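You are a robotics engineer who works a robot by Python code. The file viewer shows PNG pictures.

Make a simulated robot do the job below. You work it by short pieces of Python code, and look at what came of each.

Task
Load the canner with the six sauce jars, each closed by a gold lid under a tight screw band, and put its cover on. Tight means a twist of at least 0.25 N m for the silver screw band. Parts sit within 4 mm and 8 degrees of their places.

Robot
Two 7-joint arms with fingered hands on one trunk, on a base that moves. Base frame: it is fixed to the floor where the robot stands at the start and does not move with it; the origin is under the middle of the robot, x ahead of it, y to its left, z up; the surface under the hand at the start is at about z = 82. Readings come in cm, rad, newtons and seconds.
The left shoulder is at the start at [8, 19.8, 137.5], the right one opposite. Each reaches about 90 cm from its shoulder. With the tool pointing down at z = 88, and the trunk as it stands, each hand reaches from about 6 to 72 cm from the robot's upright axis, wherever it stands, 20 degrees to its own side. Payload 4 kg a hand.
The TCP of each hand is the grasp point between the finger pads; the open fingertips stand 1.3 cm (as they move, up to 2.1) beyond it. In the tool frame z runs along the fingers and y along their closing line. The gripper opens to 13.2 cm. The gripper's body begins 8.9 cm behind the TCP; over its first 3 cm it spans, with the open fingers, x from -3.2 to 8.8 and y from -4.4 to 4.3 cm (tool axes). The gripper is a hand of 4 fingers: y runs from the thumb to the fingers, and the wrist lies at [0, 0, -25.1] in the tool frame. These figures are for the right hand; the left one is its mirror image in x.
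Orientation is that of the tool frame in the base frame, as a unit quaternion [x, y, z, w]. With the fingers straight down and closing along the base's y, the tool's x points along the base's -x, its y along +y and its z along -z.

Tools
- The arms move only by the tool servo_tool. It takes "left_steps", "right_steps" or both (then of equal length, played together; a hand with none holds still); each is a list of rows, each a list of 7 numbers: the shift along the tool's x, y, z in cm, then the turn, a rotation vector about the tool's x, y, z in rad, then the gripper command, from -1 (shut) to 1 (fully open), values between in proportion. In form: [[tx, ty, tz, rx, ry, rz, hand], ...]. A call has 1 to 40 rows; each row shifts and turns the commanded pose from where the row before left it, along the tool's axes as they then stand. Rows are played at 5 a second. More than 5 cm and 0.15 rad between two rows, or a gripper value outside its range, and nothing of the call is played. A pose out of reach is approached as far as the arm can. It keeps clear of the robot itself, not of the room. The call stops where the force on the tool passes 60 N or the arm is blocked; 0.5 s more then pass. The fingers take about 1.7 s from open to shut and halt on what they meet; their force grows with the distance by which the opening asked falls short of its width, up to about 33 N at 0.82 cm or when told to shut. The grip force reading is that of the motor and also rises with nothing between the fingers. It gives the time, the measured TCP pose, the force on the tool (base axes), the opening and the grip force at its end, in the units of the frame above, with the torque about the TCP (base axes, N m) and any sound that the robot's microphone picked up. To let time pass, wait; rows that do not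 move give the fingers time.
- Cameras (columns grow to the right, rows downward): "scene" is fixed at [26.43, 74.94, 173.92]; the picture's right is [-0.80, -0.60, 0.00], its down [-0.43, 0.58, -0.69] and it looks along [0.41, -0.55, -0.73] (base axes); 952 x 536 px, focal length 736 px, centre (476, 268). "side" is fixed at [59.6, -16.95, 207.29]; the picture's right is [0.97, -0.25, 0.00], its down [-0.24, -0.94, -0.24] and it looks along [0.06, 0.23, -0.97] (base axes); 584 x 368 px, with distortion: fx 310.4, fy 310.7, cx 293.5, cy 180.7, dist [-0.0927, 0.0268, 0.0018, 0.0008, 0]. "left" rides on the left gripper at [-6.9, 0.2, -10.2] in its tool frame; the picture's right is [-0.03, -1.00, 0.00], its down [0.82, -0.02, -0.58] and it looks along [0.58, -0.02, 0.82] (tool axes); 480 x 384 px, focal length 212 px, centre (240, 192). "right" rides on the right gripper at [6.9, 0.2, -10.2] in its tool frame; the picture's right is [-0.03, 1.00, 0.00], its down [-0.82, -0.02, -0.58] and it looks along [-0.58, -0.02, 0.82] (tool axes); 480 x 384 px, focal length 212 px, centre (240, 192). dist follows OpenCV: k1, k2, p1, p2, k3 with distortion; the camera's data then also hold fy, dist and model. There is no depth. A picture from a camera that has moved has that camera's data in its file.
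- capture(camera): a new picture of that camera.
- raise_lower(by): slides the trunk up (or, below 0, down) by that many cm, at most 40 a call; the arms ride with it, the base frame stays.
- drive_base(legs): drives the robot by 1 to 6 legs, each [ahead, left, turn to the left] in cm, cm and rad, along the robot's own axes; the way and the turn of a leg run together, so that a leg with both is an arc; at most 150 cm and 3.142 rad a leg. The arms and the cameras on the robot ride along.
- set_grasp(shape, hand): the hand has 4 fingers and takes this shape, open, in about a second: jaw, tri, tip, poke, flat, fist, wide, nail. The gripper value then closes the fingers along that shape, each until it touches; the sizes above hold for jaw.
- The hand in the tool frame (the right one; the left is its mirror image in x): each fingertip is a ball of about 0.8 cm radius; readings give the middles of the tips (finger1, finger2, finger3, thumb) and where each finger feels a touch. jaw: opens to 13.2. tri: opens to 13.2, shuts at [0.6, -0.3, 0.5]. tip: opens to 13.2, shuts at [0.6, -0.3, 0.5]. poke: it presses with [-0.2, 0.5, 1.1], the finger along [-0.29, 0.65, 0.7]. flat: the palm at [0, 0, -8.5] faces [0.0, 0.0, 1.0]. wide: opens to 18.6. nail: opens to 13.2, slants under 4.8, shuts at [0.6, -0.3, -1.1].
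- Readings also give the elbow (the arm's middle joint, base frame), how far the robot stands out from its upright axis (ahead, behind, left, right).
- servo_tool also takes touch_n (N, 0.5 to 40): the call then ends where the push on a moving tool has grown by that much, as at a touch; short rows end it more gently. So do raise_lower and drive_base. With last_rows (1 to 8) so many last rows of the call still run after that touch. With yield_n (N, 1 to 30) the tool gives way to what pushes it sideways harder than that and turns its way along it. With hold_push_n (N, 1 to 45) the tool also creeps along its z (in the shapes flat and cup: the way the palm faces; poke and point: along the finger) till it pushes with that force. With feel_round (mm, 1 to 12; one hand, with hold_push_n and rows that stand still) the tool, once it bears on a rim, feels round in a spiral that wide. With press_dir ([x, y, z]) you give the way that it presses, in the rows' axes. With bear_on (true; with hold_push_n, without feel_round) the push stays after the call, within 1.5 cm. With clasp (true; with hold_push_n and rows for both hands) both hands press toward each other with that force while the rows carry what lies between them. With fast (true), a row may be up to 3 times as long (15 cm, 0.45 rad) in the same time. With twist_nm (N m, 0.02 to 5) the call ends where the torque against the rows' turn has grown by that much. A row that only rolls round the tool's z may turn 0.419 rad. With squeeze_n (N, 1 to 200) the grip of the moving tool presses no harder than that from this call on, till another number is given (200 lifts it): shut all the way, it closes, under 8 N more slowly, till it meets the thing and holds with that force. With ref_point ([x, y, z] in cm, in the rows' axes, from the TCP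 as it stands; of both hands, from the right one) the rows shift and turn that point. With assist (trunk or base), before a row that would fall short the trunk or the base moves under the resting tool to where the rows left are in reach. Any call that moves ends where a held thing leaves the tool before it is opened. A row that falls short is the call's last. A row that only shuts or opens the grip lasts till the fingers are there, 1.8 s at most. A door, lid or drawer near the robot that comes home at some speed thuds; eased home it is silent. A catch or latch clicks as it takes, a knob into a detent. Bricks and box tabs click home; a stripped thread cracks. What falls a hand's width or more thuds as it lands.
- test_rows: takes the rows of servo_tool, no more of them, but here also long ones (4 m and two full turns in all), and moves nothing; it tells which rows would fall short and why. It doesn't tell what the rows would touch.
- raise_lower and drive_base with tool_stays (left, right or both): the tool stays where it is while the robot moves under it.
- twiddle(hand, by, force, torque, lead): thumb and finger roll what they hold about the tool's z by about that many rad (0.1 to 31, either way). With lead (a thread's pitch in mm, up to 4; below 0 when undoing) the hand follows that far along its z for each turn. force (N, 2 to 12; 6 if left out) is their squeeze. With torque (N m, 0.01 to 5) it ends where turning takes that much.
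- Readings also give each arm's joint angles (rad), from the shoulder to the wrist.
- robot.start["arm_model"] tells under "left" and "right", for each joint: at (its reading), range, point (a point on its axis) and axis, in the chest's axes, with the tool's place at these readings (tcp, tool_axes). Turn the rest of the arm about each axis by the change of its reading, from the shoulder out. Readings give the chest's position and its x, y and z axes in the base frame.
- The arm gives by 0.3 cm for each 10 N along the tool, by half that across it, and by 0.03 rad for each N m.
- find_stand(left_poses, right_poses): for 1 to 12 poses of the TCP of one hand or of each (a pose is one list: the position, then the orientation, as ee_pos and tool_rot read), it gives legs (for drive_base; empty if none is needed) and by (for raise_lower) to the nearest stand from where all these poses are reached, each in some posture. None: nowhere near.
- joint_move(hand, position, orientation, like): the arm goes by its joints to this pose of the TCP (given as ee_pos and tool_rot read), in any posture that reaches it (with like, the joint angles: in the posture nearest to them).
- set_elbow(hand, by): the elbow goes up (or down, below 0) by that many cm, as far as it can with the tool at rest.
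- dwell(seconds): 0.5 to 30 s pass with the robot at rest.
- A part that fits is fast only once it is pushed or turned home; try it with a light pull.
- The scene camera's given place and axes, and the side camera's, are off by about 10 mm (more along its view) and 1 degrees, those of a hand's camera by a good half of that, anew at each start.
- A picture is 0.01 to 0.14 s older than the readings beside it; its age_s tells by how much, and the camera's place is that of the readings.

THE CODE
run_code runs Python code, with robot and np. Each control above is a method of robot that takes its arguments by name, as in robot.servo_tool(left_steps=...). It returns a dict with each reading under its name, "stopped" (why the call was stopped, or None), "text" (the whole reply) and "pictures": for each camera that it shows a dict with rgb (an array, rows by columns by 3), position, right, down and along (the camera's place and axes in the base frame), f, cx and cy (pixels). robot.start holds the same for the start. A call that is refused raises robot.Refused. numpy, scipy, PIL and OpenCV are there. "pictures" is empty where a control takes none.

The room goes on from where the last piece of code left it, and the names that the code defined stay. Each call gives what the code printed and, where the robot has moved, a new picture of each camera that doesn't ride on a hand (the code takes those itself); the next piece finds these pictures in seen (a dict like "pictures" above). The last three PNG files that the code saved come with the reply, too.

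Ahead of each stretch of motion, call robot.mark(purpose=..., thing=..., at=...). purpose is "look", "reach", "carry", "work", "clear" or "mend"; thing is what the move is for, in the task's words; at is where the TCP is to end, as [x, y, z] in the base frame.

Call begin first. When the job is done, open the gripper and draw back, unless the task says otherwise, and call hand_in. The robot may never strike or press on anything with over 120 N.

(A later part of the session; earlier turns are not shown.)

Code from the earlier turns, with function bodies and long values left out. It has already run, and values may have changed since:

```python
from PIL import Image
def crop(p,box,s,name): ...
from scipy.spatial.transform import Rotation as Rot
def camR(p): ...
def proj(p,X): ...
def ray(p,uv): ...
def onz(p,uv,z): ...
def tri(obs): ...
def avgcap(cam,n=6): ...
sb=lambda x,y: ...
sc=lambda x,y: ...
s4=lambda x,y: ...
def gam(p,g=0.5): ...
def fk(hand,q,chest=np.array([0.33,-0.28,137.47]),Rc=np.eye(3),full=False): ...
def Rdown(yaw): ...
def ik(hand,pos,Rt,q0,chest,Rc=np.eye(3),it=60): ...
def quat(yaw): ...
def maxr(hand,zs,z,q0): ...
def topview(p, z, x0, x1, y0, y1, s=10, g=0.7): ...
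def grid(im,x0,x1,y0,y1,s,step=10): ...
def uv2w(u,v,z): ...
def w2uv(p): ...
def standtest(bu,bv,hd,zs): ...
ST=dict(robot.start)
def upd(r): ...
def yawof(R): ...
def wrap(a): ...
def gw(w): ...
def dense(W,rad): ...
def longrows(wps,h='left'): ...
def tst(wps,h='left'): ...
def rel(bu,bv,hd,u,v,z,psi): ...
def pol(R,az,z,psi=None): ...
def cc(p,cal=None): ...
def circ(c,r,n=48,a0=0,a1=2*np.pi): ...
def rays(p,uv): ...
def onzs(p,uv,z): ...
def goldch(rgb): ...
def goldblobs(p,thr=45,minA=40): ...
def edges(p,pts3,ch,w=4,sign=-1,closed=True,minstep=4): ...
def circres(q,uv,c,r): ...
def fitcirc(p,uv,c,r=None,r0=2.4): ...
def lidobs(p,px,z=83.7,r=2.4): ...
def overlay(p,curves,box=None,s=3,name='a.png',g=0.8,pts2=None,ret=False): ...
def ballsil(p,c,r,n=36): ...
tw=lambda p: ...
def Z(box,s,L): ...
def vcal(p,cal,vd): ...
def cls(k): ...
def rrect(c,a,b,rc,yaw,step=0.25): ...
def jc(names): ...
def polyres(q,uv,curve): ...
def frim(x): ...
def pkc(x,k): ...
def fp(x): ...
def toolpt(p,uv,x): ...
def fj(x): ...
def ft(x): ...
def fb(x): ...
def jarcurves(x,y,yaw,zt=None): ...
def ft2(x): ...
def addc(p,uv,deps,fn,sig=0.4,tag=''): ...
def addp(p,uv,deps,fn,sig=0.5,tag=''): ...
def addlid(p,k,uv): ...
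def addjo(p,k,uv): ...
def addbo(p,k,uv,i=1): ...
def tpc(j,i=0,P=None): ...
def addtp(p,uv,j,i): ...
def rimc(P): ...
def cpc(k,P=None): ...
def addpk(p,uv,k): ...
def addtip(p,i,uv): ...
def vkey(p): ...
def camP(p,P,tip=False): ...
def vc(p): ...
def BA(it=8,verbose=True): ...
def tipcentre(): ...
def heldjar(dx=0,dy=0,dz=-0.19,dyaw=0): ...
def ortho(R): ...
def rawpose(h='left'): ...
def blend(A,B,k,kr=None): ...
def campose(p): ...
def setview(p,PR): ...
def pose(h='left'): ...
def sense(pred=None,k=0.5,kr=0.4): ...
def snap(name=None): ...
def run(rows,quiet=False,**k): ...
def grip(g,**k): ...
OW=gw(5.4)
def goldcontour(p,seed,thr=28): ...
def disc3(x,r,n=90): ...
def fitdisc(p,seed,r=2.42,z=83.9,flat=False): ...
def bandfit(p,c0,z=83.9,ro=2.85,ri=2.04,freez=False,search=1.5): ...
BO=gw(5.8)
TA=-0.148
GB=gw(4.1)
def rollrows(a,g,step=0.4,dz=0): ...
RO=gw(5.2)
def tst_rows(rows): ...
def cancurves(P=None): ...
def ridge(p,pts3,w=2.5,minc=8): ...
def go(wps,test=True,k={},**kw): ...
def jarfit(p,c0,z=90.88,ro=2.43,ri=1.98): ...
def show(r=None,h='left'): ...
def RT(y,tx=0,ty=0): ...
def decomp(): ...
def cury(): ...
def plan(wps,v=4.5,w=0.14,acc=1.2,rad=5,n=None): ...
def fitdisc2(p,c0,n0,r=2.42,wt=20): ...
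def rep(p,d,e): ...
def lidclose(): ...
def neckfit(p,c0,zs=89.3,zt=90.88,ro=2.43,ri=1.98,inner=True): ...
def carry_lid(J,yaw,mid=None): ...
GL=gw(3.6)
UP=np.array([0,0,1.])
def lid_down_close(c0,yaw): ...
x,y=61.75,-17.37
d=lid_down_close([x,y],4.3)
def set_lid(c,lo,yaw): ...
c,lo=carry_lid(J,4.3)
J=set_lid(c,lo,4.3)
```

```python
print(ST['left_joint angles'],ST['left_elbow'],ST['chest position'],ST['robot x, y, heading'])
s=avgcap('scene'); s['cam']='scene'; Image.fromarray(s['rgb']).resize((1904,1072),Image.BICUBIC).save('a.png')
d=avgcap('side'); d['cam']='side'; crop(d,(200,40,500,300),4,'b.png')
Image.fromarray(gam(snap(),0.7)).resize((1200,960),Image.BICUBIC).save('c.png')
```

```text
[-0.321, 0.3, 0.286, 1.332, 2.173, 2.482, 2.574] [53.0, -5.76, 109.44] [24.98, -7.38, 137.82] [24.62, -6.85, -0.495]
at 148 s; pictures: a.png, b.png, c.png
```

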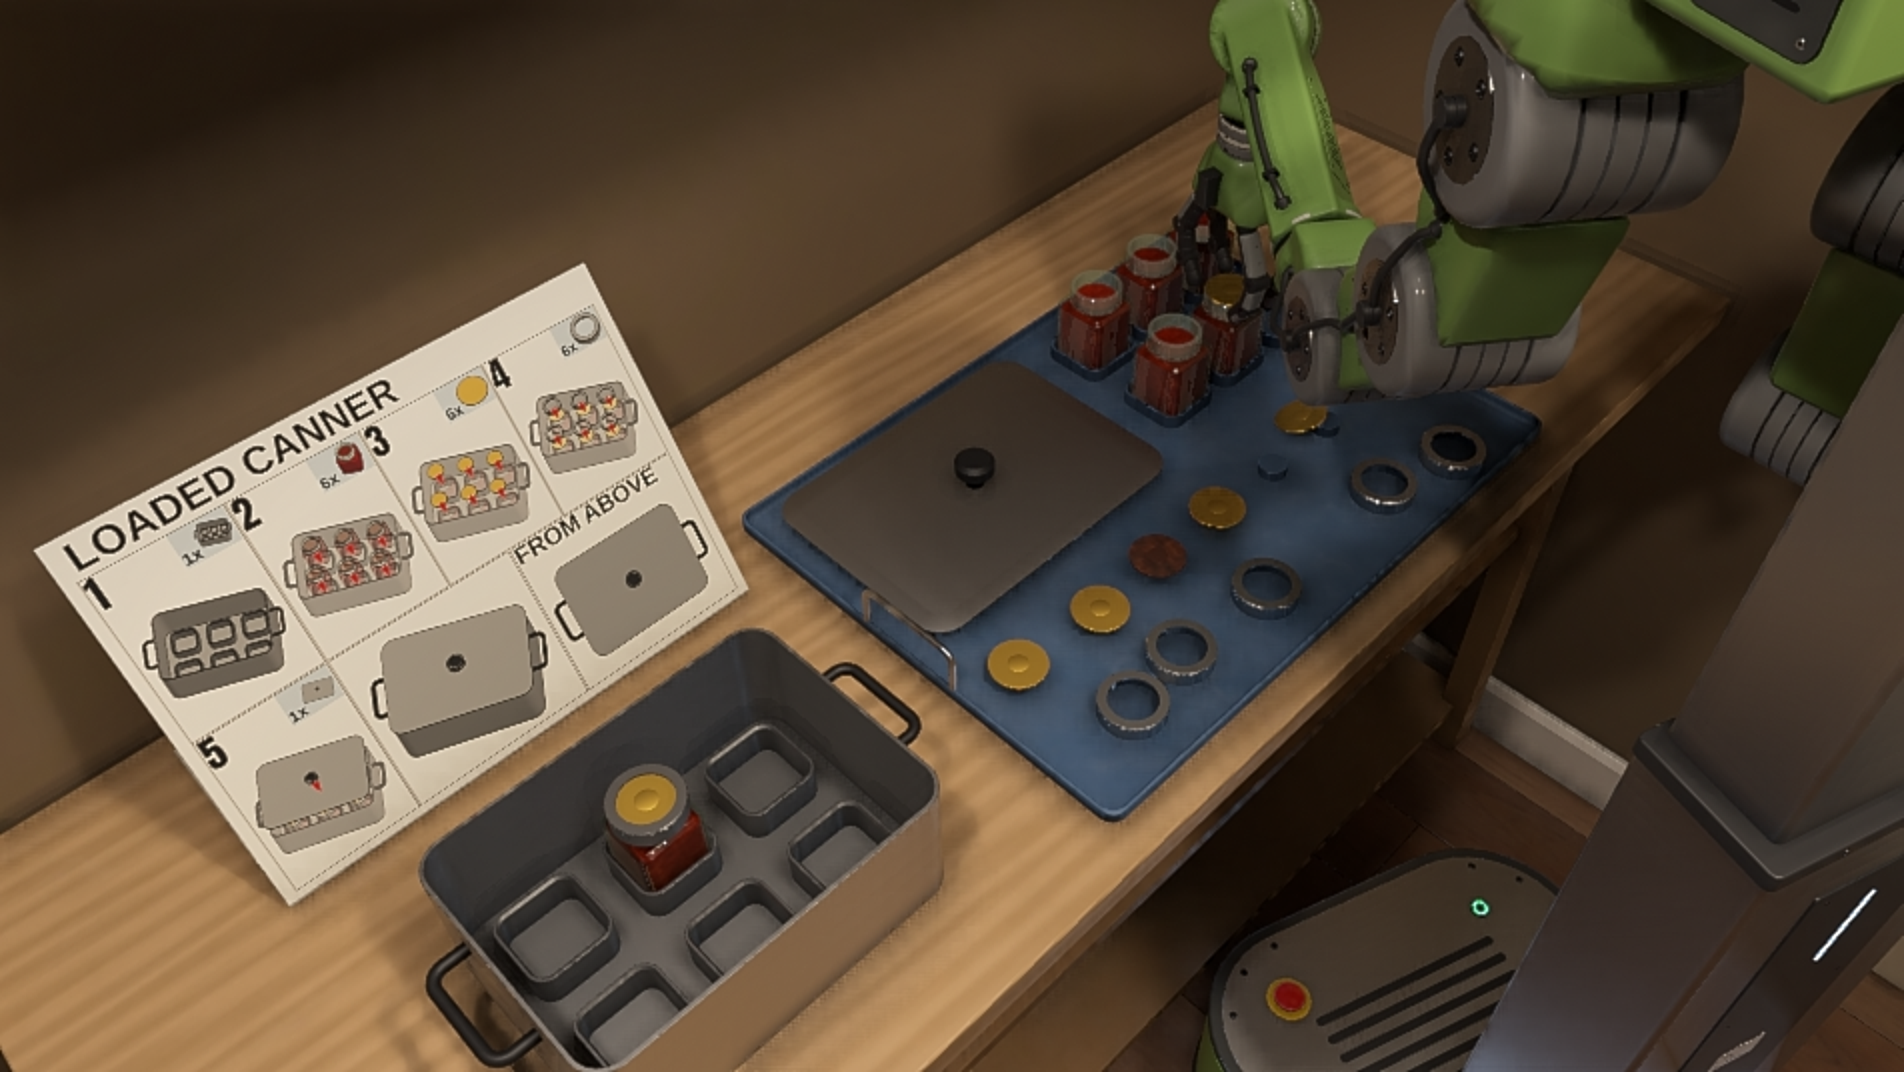

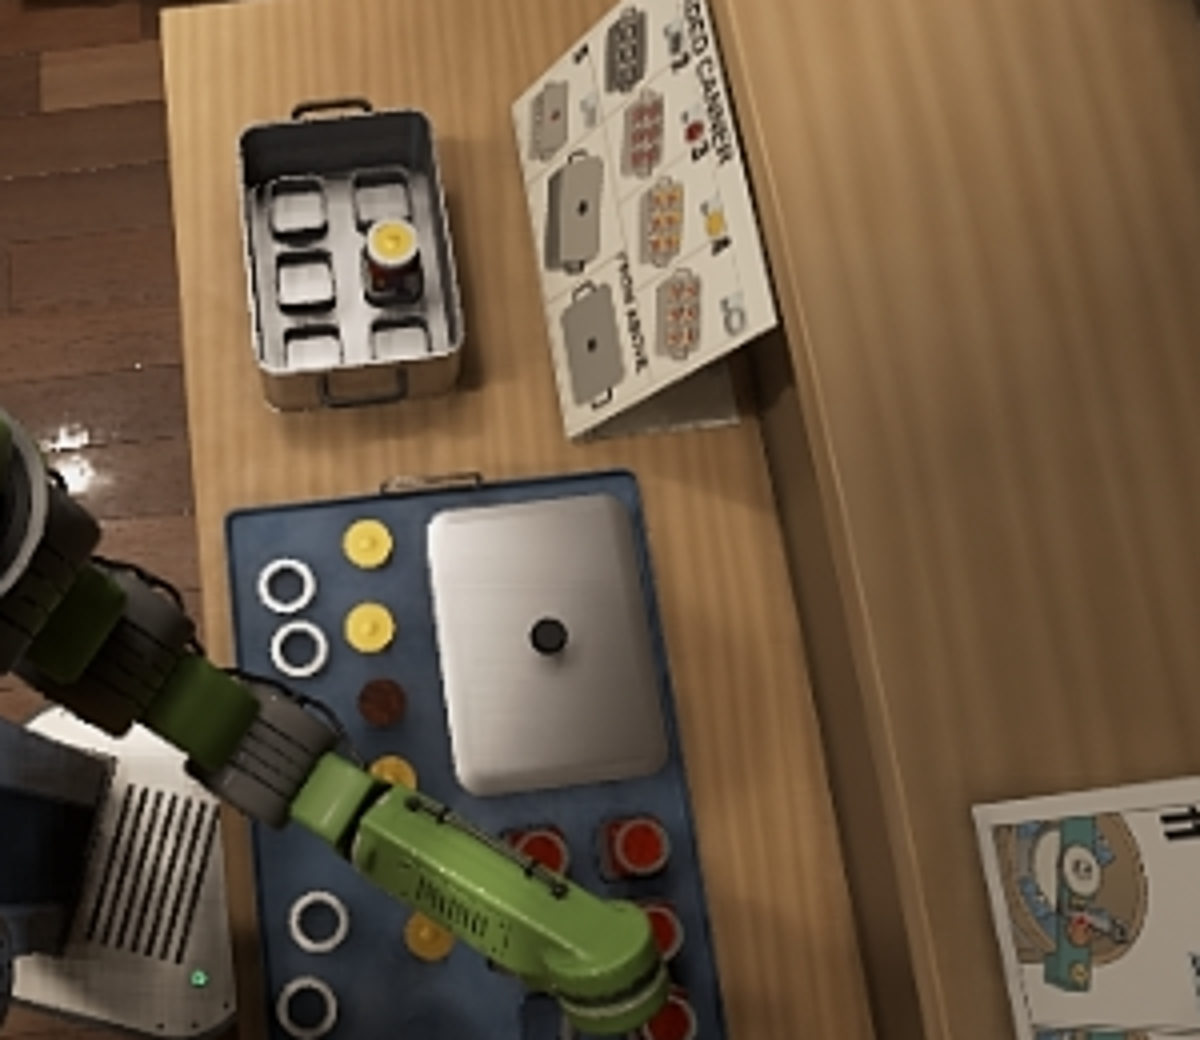

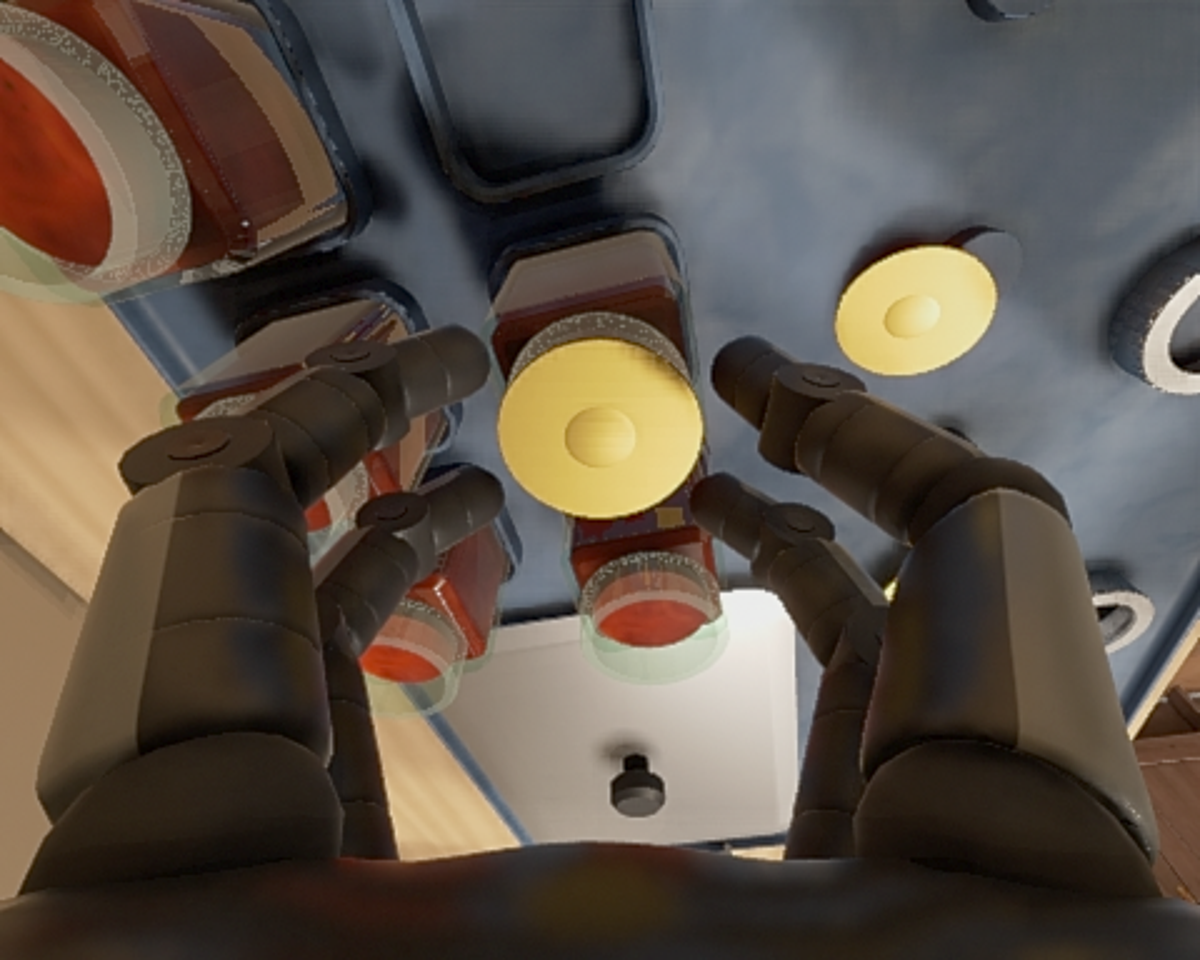

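```python
J=np.array([73.70,-27.81]); bD=np.array([53.15,-20.35]); yb=4.15
robot.mark(purpose='reach',thing='silver screw band',at=[53.15,-20.35,84.15])
p=pose()[0]
r=go([[p[0],p[1],94.8,4.30,gw(5.2)],[bD[0]+3,bD[1]-1,92.5,yb,BO],[bD[0],bD[1],88.5,yb,BO],[bD[0],bD[1],86.0,yb,BO]],v=4.2,acc=1.0,rad=[2.5,4,2],k=dict(squeeze_n=12))
c,e,eo,ei=bandfit(snap(),bD,83.85,search=0.45); print(c,e,len(eo),len(ei))
overlay(snap(),[circ(c,2.85,60),circ(c,2.04,48)],None,2.5,'a.png',0.7,pts2=np.vstack([eo,ei]))
```

```text
t150.8 pos [ 53.14 -20.34  86.06] yaw 4.149 z [-0. -0.] F [-0.4, 1.2, 0.2] Tz -0.01 w 5.77 gf 0.0 q7 2.824 touch None
[ 53.22 -20.24  83.85] 0.30194746353572177 60 48
at 151 s; pictures: scene, side, a.png
```

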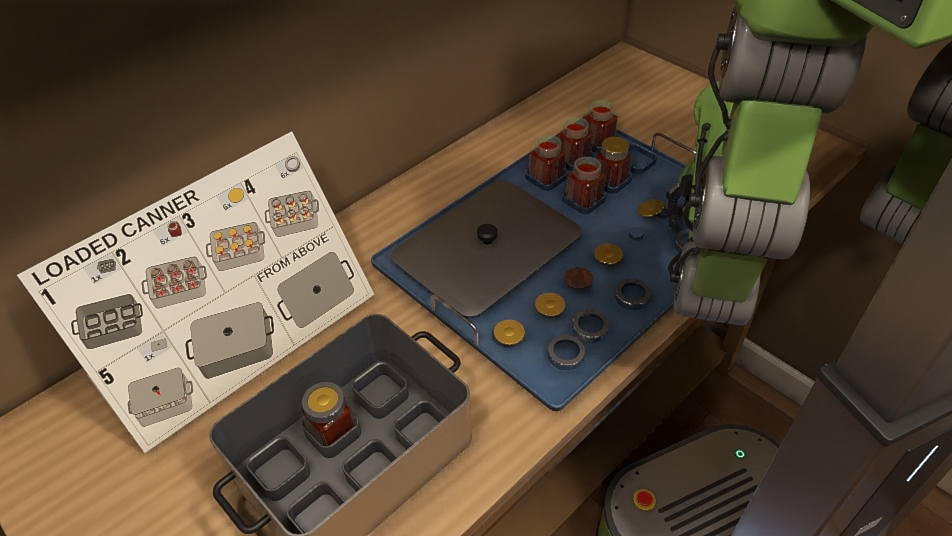

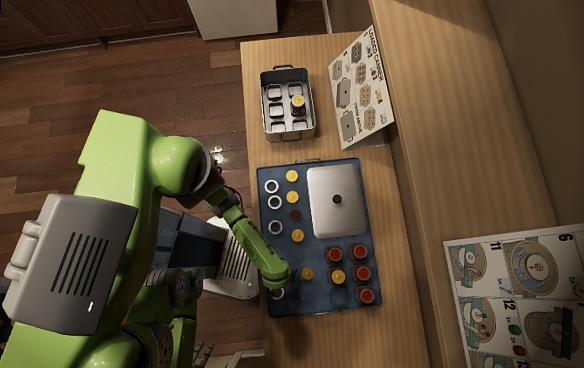

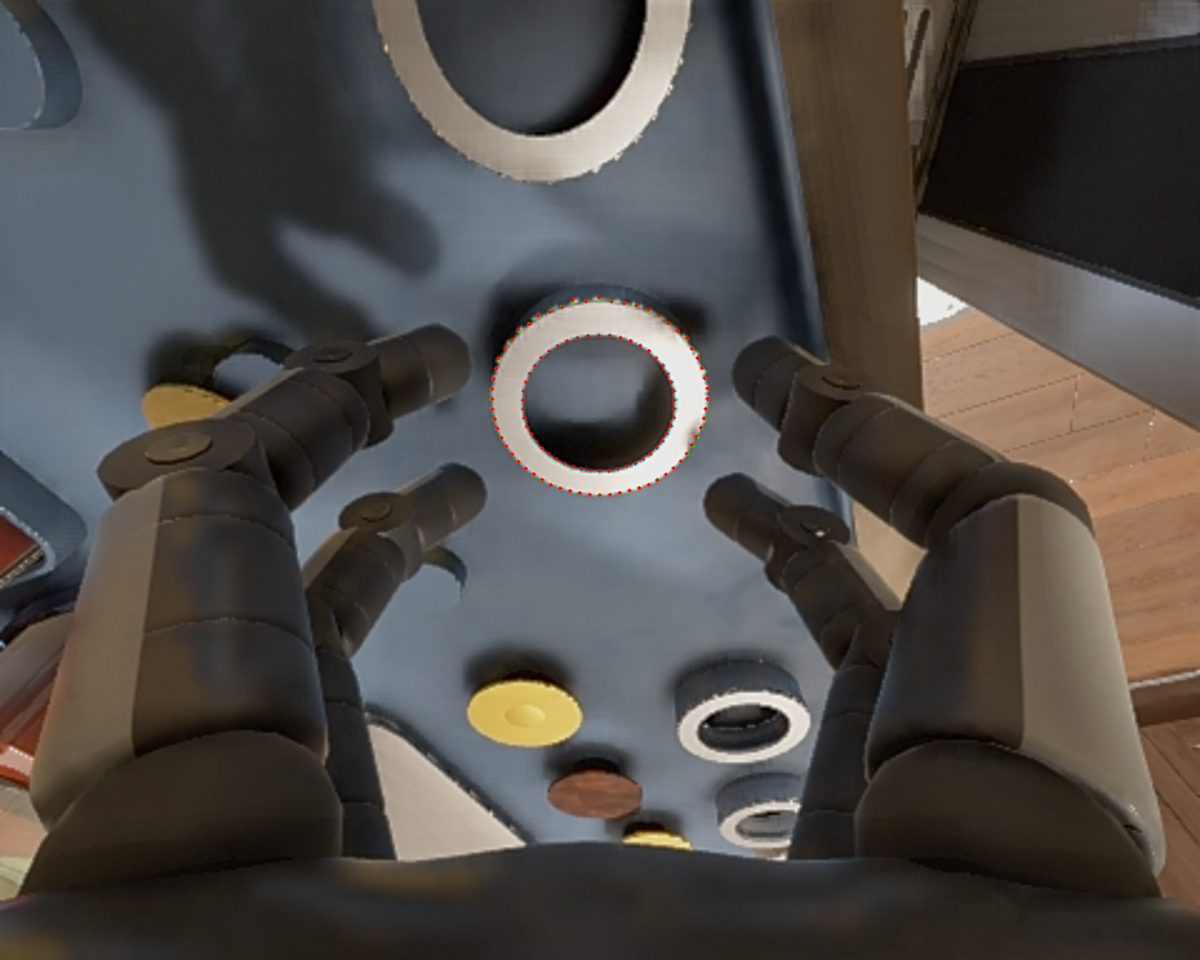

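```python
def band_in_hand():
    p,R=pose(); c,e,eo,ei=bandfit(snap(),p[:2],p[2]-0.3,freez=True,search=0.3); t=R.T@(c-p); print('band in tool',t,'e %.2f'%e); return t,e
def band_down_close(c,yaw):
    r=go([[c[0],c[1],84.9,yaw,BO],[c[0],c[1],84.15,yaw,gw(5.5)]],v=0.8,rad=0.3,k=dict(touch_n=4))
    assert pose()[0][2]<84.35,pose()[0]
    r=run([[0,0,0,0,0,0,gw(4.9)],[0,0,0,0,0,0,GB]],squeeze_n=8)
    return band_in_hand(),r
(t,e),r=band_down_close(c,yb); print(r['text'])
Image.fromarray(gam(snap(),0.7)).resize((1200,960),Image.BICUBIC).save('a.png')
```

```text
t152.1 pos [ 53.24 -20.25  84.17] yaw 4.149 z [-0. -0.] F [0.7, -0.2, 0.5] Tz -0.01 w 5.54 gf 0.0 q7 2.89 touch None
t152.9 pos [ 53.24 -20.24  84.18] yaw 4.148 z [-0. -0.] F [-0.8, -0.1, -0.4] Tz 0.01 w 4.36 gf 8.0 q7 2.89 touch [0.47, 0.42, 0.41, 0.53]
band in tool [ 0.1  -0.03  0.26] e 0.25
time: 152.9
left_ee_pos: [53.2, -20.26, 84.22]
left_tool_rot: [0.876, 0.482, 0.0, 0.0]
left_force: [-0.8, -0.1, -0.4]
left_mean force: [0.22, 0.31, 0.27]
left_wrist_torque: [0.03, 0.01, 0.01]
left_width: 4.36
left_grasp_force: 8.0
left_shape: jaw
left_fingertips: [[-1.81, 2.82, 0.54], [1.76, 2.63, 0.42], [1.78, -2.91, 0.4], [-1.83, -3.09, 0.54]]
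left_touch: [[-1.45, 2.35, 0.47], [1.48, 2.24, 0.42], [1.52, -2.37, 0.41], [-1.48, -2.58, 0.53]]
left_joint angles: [-0.66, -0.29, 0.288, 1.822, 2.307, 2.292, 2.89]
left_elbow: [40.48, 7.78, 105.44]
right_ee_pos: [19.39, -45.04, 94.06]
right_tool_rot: [0.242, 0.97, 0.001, -0.001]
right_force: [-0.2, 0.0, -0.5]
right_mean force: [-0.33, 0.04, -0.04]
right_wrist_torque: [-0.01, -0.02, -0.03]
right_width: 13.2
right_grasp_force: 0.1
right_shape: jaw
right_fingertips: [[1.81, 7.43, 0.52], [-1.84, 7.44, 0.45], [-1.81, -7.44, 0.46], [1.85, -7.38, 0.47]]
right_joint angles: [1.278, -0.82, 0.614, 2.217, 1.997, 2.695, -0.852]
right_elbow: [24.99, -16.22, 109.87]
left joints allow a turn about the tool's z of: [6.109, 0.0]
trunk travel left (down, up): [-78.8, 5.2]
robot x, y, heading: [24.62, -6.85, -0.495]
stands out: [37.8, 27.5, 30.4, 44.3]
chest position: [24.8, -7.28, 138.06]
chest axes: [[0.8825, -0.4703, -0.0005], [0.4703, 0.8825, 0.0003], [0.0003, -0.0005, 1.0]]
stops so far: 1
at 153 s; pictures: scene, side, a.png
```

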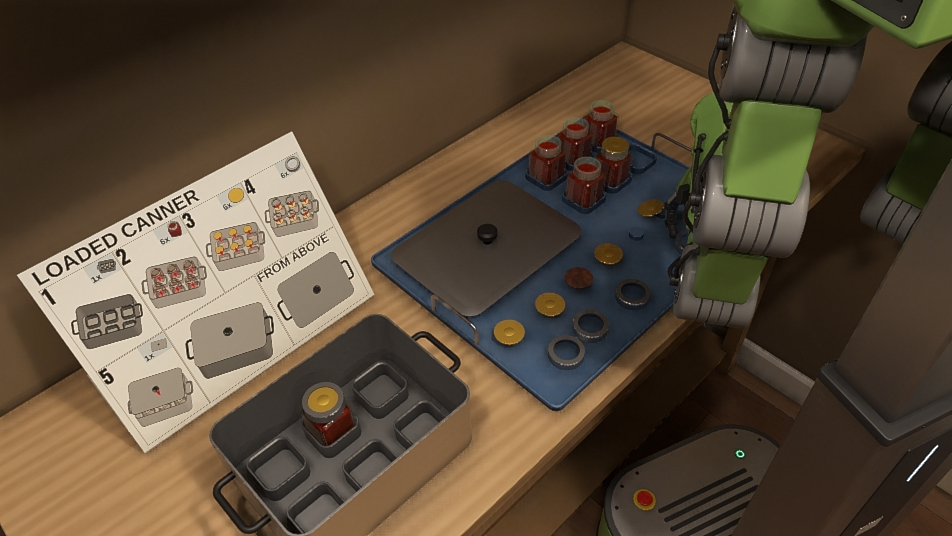

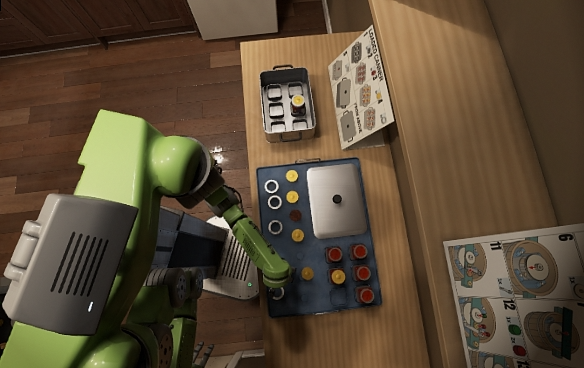

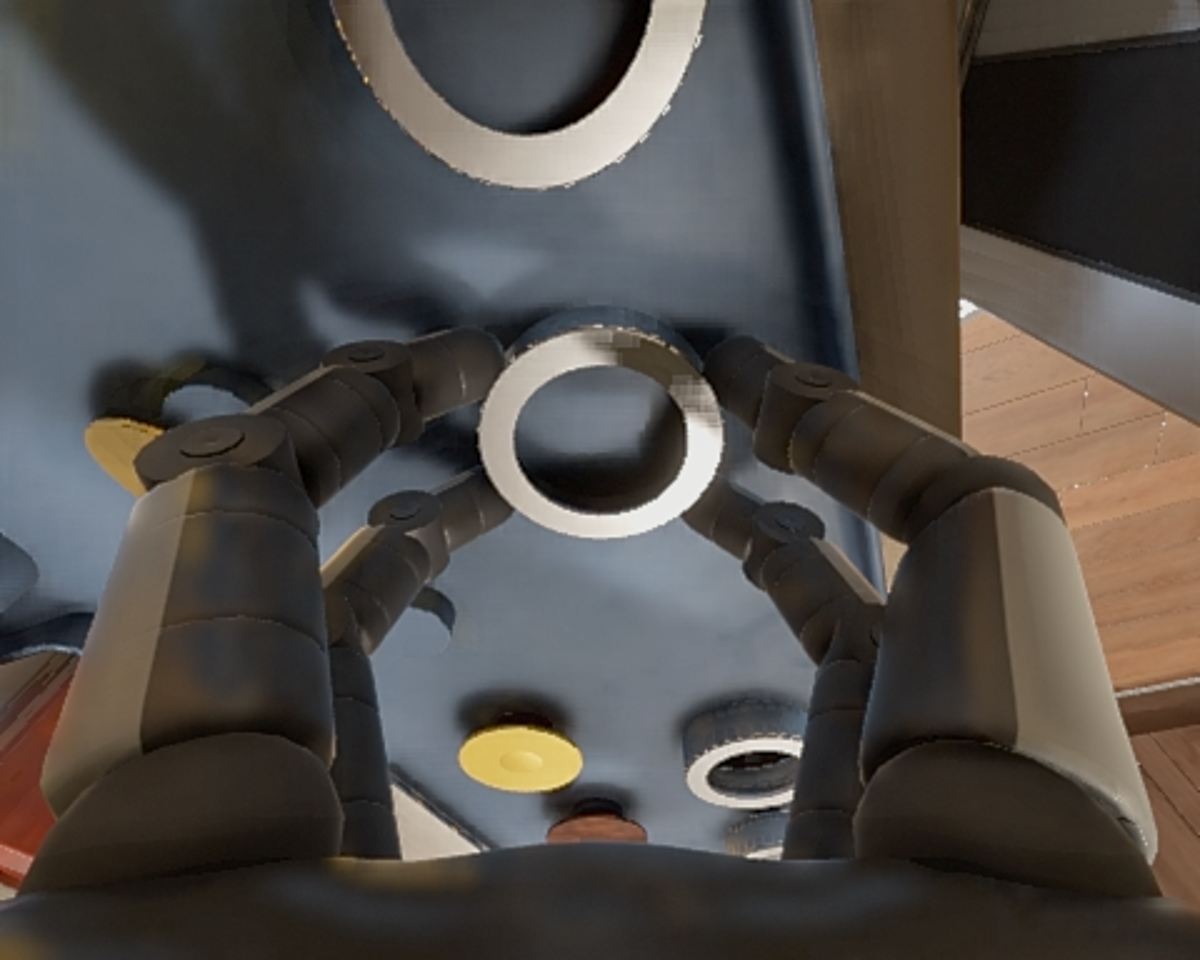

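```python
def carry_band(J,yaw,mid=None):
    robot.mark(purpose='carry',thing='silver screw band onto the sauce jar',at=[float(J[0]),float(J[1]),92.1])
    p,R=pose(); y=cury(); t=J-(Rdown(yaw)@[0.05,-0.06,0])[:2]
    w=[[p[0],p[1],95.2,y,GB]]+([] if mid is None else [[*mid,95.2,(y+yaw)/2,GB]])+[[t[0],t[1],95.2,yaw,GB],[t[0],t[1],93.9,yaw,GB]]
    r=go(w,v=4.0,acc=0.9,rad=[5]+([] if mid is None else [8])+[1.2])
    tb,e=band_in_hand()
    c,e2,ee=neckfit(snap(),J,inner=False); print('neck',c,'%.2f'%e2,len(ee),'off',c-J)
    p,R=pose()
    overlay(snap(),[circ(p+R@tb,2.85,60),circ([*c,91.19],2.42,60)]+jarcurves(c[0],c[1],TA,90.88),(170,70,310,230),5,'a.png',0.7,pts2=ee)
    return tb,c
tb,c=carry_band(J,4.6)
```

```text
t155.9 pos [ 73.79 -27.84  93.83] yaw 4.601 z [-0.   0.1] F [-0.2, -0.7, -0.1] Tz 0.0 w 4.33 gf 8.1 q7 2.768 touch [0.5, 0.49, 0.42, 0.4]
band in tool [ 0.13 -0.04  0.29] e 0.16
neck [ 73.74 -27.84] 0.19 40 off [ 0.04 -0.03]
at 156 s; pictures: scene, side, a.png
```

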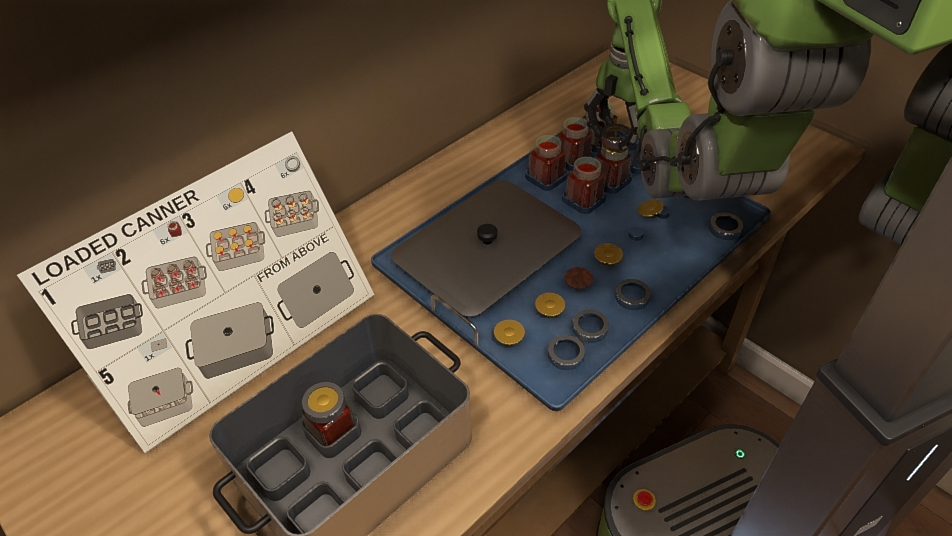

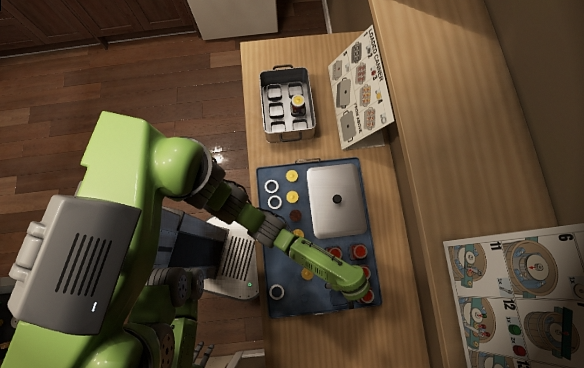

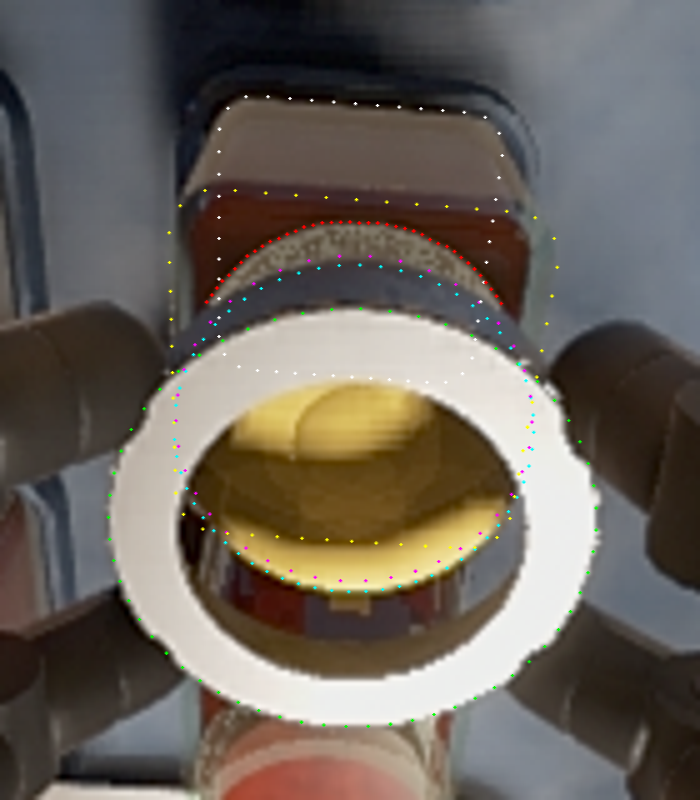

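```python
def set_band(J,yaw):
    t=J-(Rdown(yaw)@[0.07,-0.06,0])[:2]
    r=go([[t[0],t[1],93.1,yaw,GB],[t[0],t[1],91.85,yaw,GB]],v=0.35,rad=0.2,k=dict(touch_n=3))
    print(r['stopped']); band_in_hand(); return r
J=(J+c)/2
r=set_band(J,4.6)
crop(gam(snap(),0.7),(150,70,330,250),5,'a.png')
```

```text
t157.9 pos [ 73.79 -27.75  92.05] yaw 4.602 z [-0.   0.2] F [-0.4, 1.2, -0.2] Tz -0.01 w 4.33 gf 7.8 q7 2.841 touch [0.43, 0.49, 0.52, 0.41]
   > stopped in row 6 (left hand): the force on the tool changed by as much as was asked; the commanded pose now lies on the row's line
stopped in row 6 (left hand): the force on the tool changed by as much as was asked; the commanded pose now lies on the row's line, as far along as the tool got
band in tool [ 0.13 -0.05  0.27] e 0.25
at 158 s; pictures: scene, side, a.png
```

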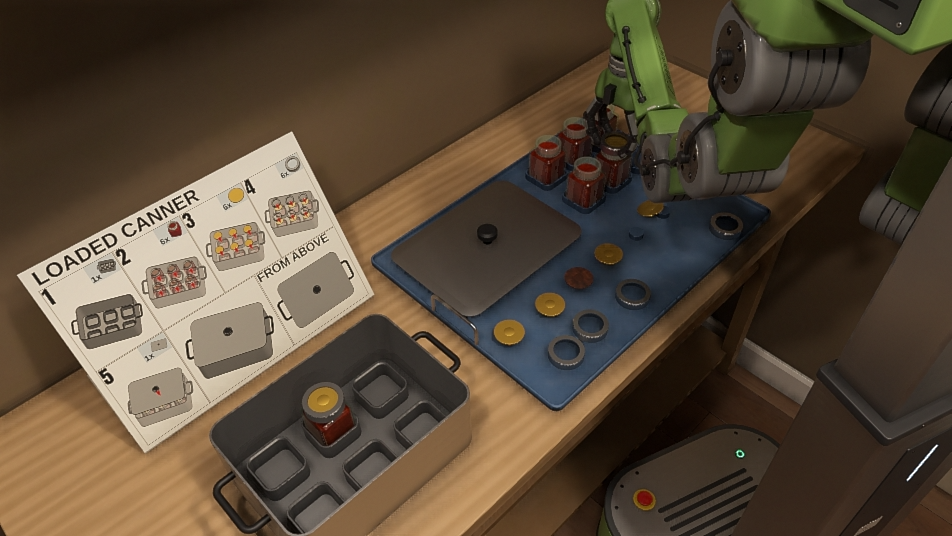

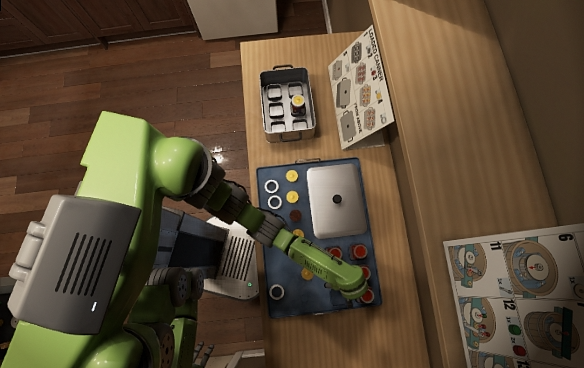

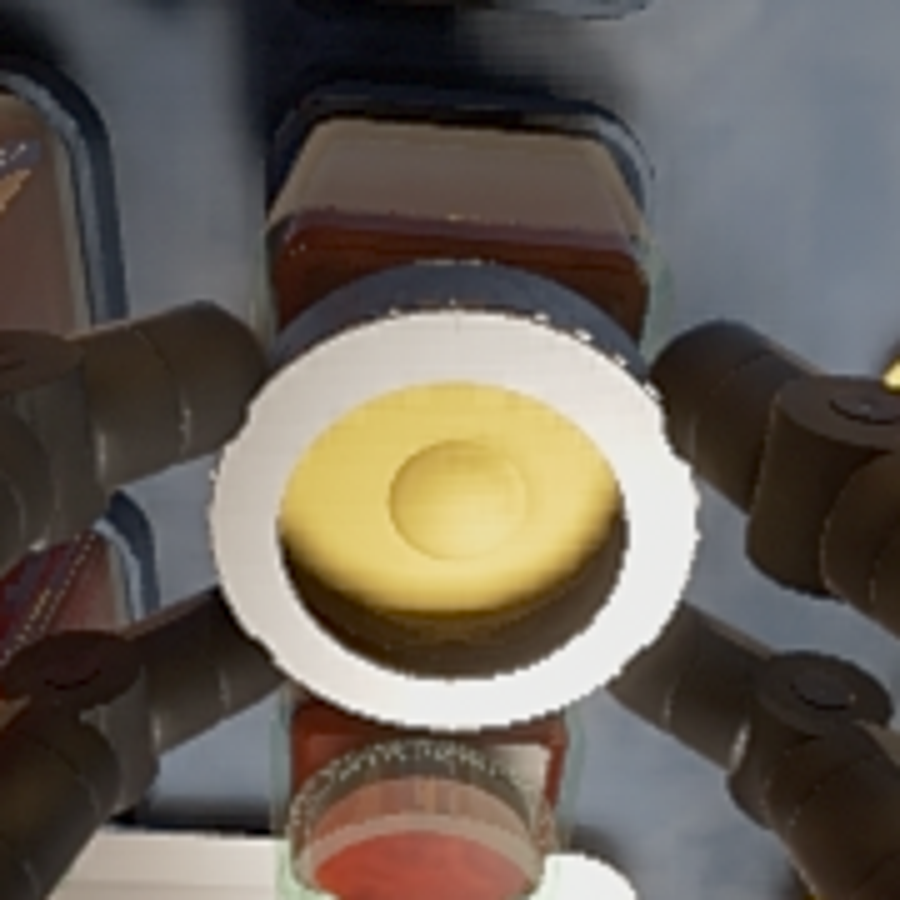

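```python
def stroke(a,step,**k):
    n=int(np.ceil(a/step)); y0=ST['left_joint angles'][6]; z0=pose()[0][2]
    r=run([[0,0,0,0,0,a/n,-1.0] for _ in range(n)],**k)
    print('turned %.2f dz %.2f'%(y0-ST['left_joint angles'][6],pose()[0][2]-z0),r['stopped'],r['left_wrist_torque']); return r
robot.mark(purpose='work',thing='silver screw band, screwed on clockwise',at=[float(J[0]),float(J[1]),91.4])
r=stroke(5.7,0.2,hold_push_n=3,twist_nm=0.18,squeeze_n=9); band_in_hand()
crop(gam(snap(),0.7),(110,40,370,280),4,'a.png')
```

```text
t164.2 pos [ 73.64 -27.77  91.65] yaw -1.099 z [-0.1  0.1] F [-0.7, 2.1, 0.9] Tz 0.03 w 4.25 gf 8.8 q7 -2.616 touch [0.51, 0.39, 0.42, 0.5]
turned 5.46 dz -0.40 None [0.03, 0.02, 0.03]
band in tool [ 0.11 -0.02  0.18] e 0.26
at 164 s; pictures: scene, side, a.png
```

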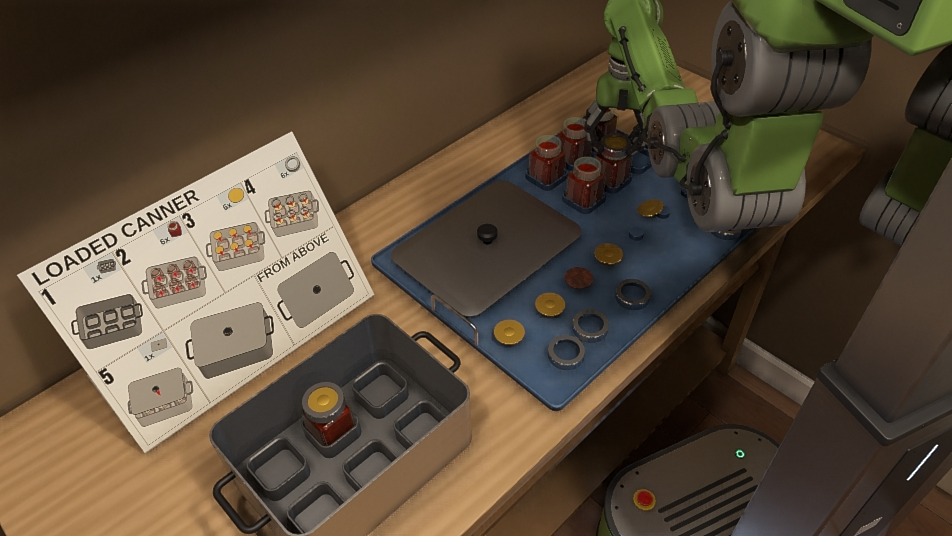

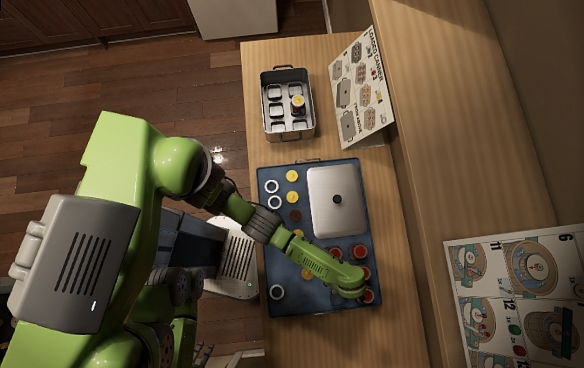

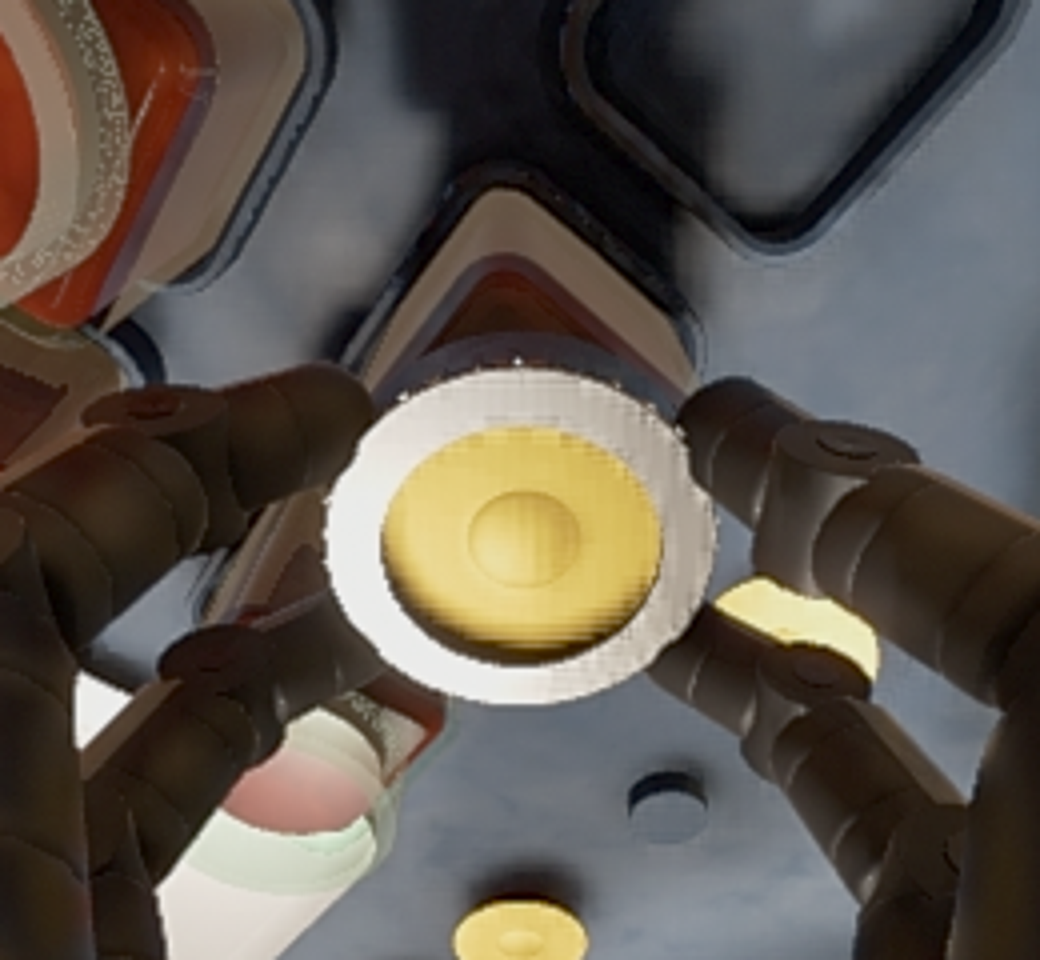

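```python
def regrip(a,J,z):
    grip(RO,quiet=True)
    p,R=pose(); d=np.r_[J-p[:2],z-p[2]]
    n=int(np.ceil(a/0.4)); rows=[]
    for i in range(n):
        s=R.T@(d/n); rows.append([*map(float,s),0,0,-a/n,RO]); R=R@Rot.from_rotvec([0,0,-a/n]).as_matrix()
    r=run(rows); assert not r['stopped']
    r=grip(-1,squeeze_n=16); return r
r=regrip(5.2,J,91.48)
r=stroke(4.7,0.12,hold_push_n=3,twist_nm=0.3,squeeze_n=16); band_in_hand(); print(r['text'][:600])
crop(gam(snap(),0.7),(110,40,370,280),4,'a.png')
```

```text
t168.6 pos [ 73.77 -27.88  91.47] yaw 4.104 z [-0.1  0.1] F [-0.1, 0.3, 0.2] Tz -0.02 w 5.19 gf 0.1 q7 2.379 touch None
t170.5 pos [ 73.74 -27.86  91.48] yaw 4.103 z [0. 0.] F [0.8, -0.2, -0.5] Tz 0.04 w 3.99 gf 16.1 q7 2.368 touch [0.49, 0.57, 0.42, 0.53]
t178.3 pos [ 73.7  -27.74  90.96] yaw 0.031 z [-0.3 -0. ] F [0.4, 0.7, -0.4] Tz 0.0 w 3.98 gf 15.7 q7 -1.543 touch [0.44, 0.42, 0.51, 0.57]
   > stopped in row 37 (left hand): the torque grew by the amount asked; the commanded pose is now the measured one
turned 3.91 dz -0.52 stopped in row 37 (left hand): the torque grew by the amount asked; the commanded pose is now the measured one [0.02, 0.01, 0.0]
band in tool [-0.37  0.33  0.25] e 0.68
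time: 178.3
left_ee_pos: [73.73, -27.82, 90.99]
left_tool_rot: [-0.016, 1.0, 0.0, -0.002]
left_force: [0.4, 0.7, -0.4]
left_wrist_torque: [0.02, 0.01, 0.0]
left_width: 3.98
left_grasp_force: 15.7
left_shape: jaw
left_fingertips: [[-1.75, 2.59, 0.5], [1.81, 2.54, 0.54], [1.76, -2.8, 0.42], [-1.89, -2.61, 0.49]]
left_touch: [[-1.63, 2.23, 0.44], [1.59, 2.16, 0.42], [1.57, -2.41, 0.51], [-1.73, -2.22, 0.57]]
left_joint angles: [-0.321, 0.086, 0.789, 0.925, 2.328, 2.26, -1.543]
left_elbow: [52.61, -5.61, 112.72]
right_ee_pos: [19.43, -45.08, 94.05]
right_tool_rot: [0.243, 0.97, 0.001, -0.001]
righ
at 178 s; pictures: scene, side, a.png
```

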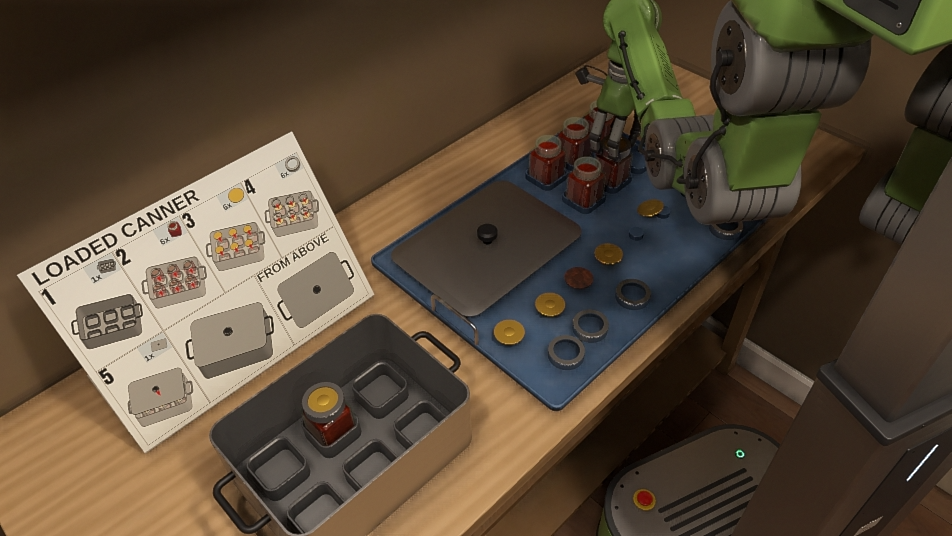

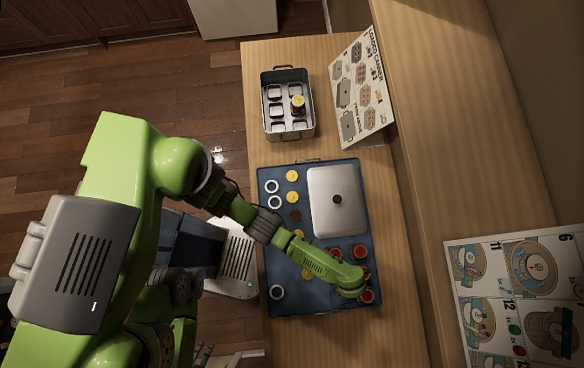

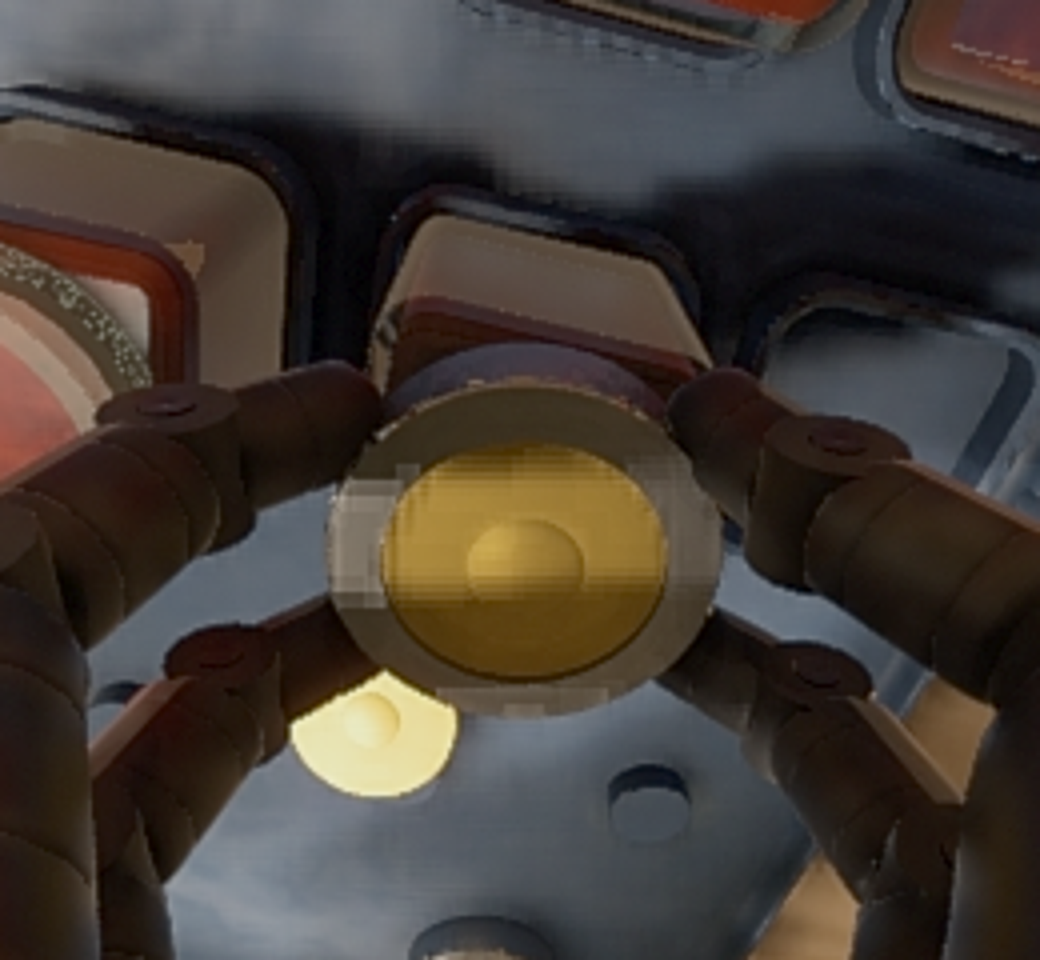

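```python
y0=cury()
r=run([[0,0,0,0,0,0.02,-1.0] for _ in range(16)],twist_nm=0.38,squeeze_n=20); print(r['stopped'],y0-cury(),r['left_wrist_torque'])
crop(gam(snap(),0.6),(110,40,370,280),4,'a.png')
```

```text
t179.8 pos [ 73.7  -27.67  91.01] yaw -0.022 z [-0.4 -0.4] F [-0.3, -0.6, 0.3] Tz 0.27 w 3.9 gf 19.8 q7 -1.593 touch [0.45, 0.55, 0.51, 0.5]
   > stopped in row 5 (left hand): the torque grew by the amount asked; the commanded pose is now the measured one
stopped in row 5 (left hand): the torque grew by the amount asked; the commanded pose is now the measured one 0.05276037878646145 [0.04, 0.03, 0.27]
at 180 s; pictures: scene, side, a.png
```

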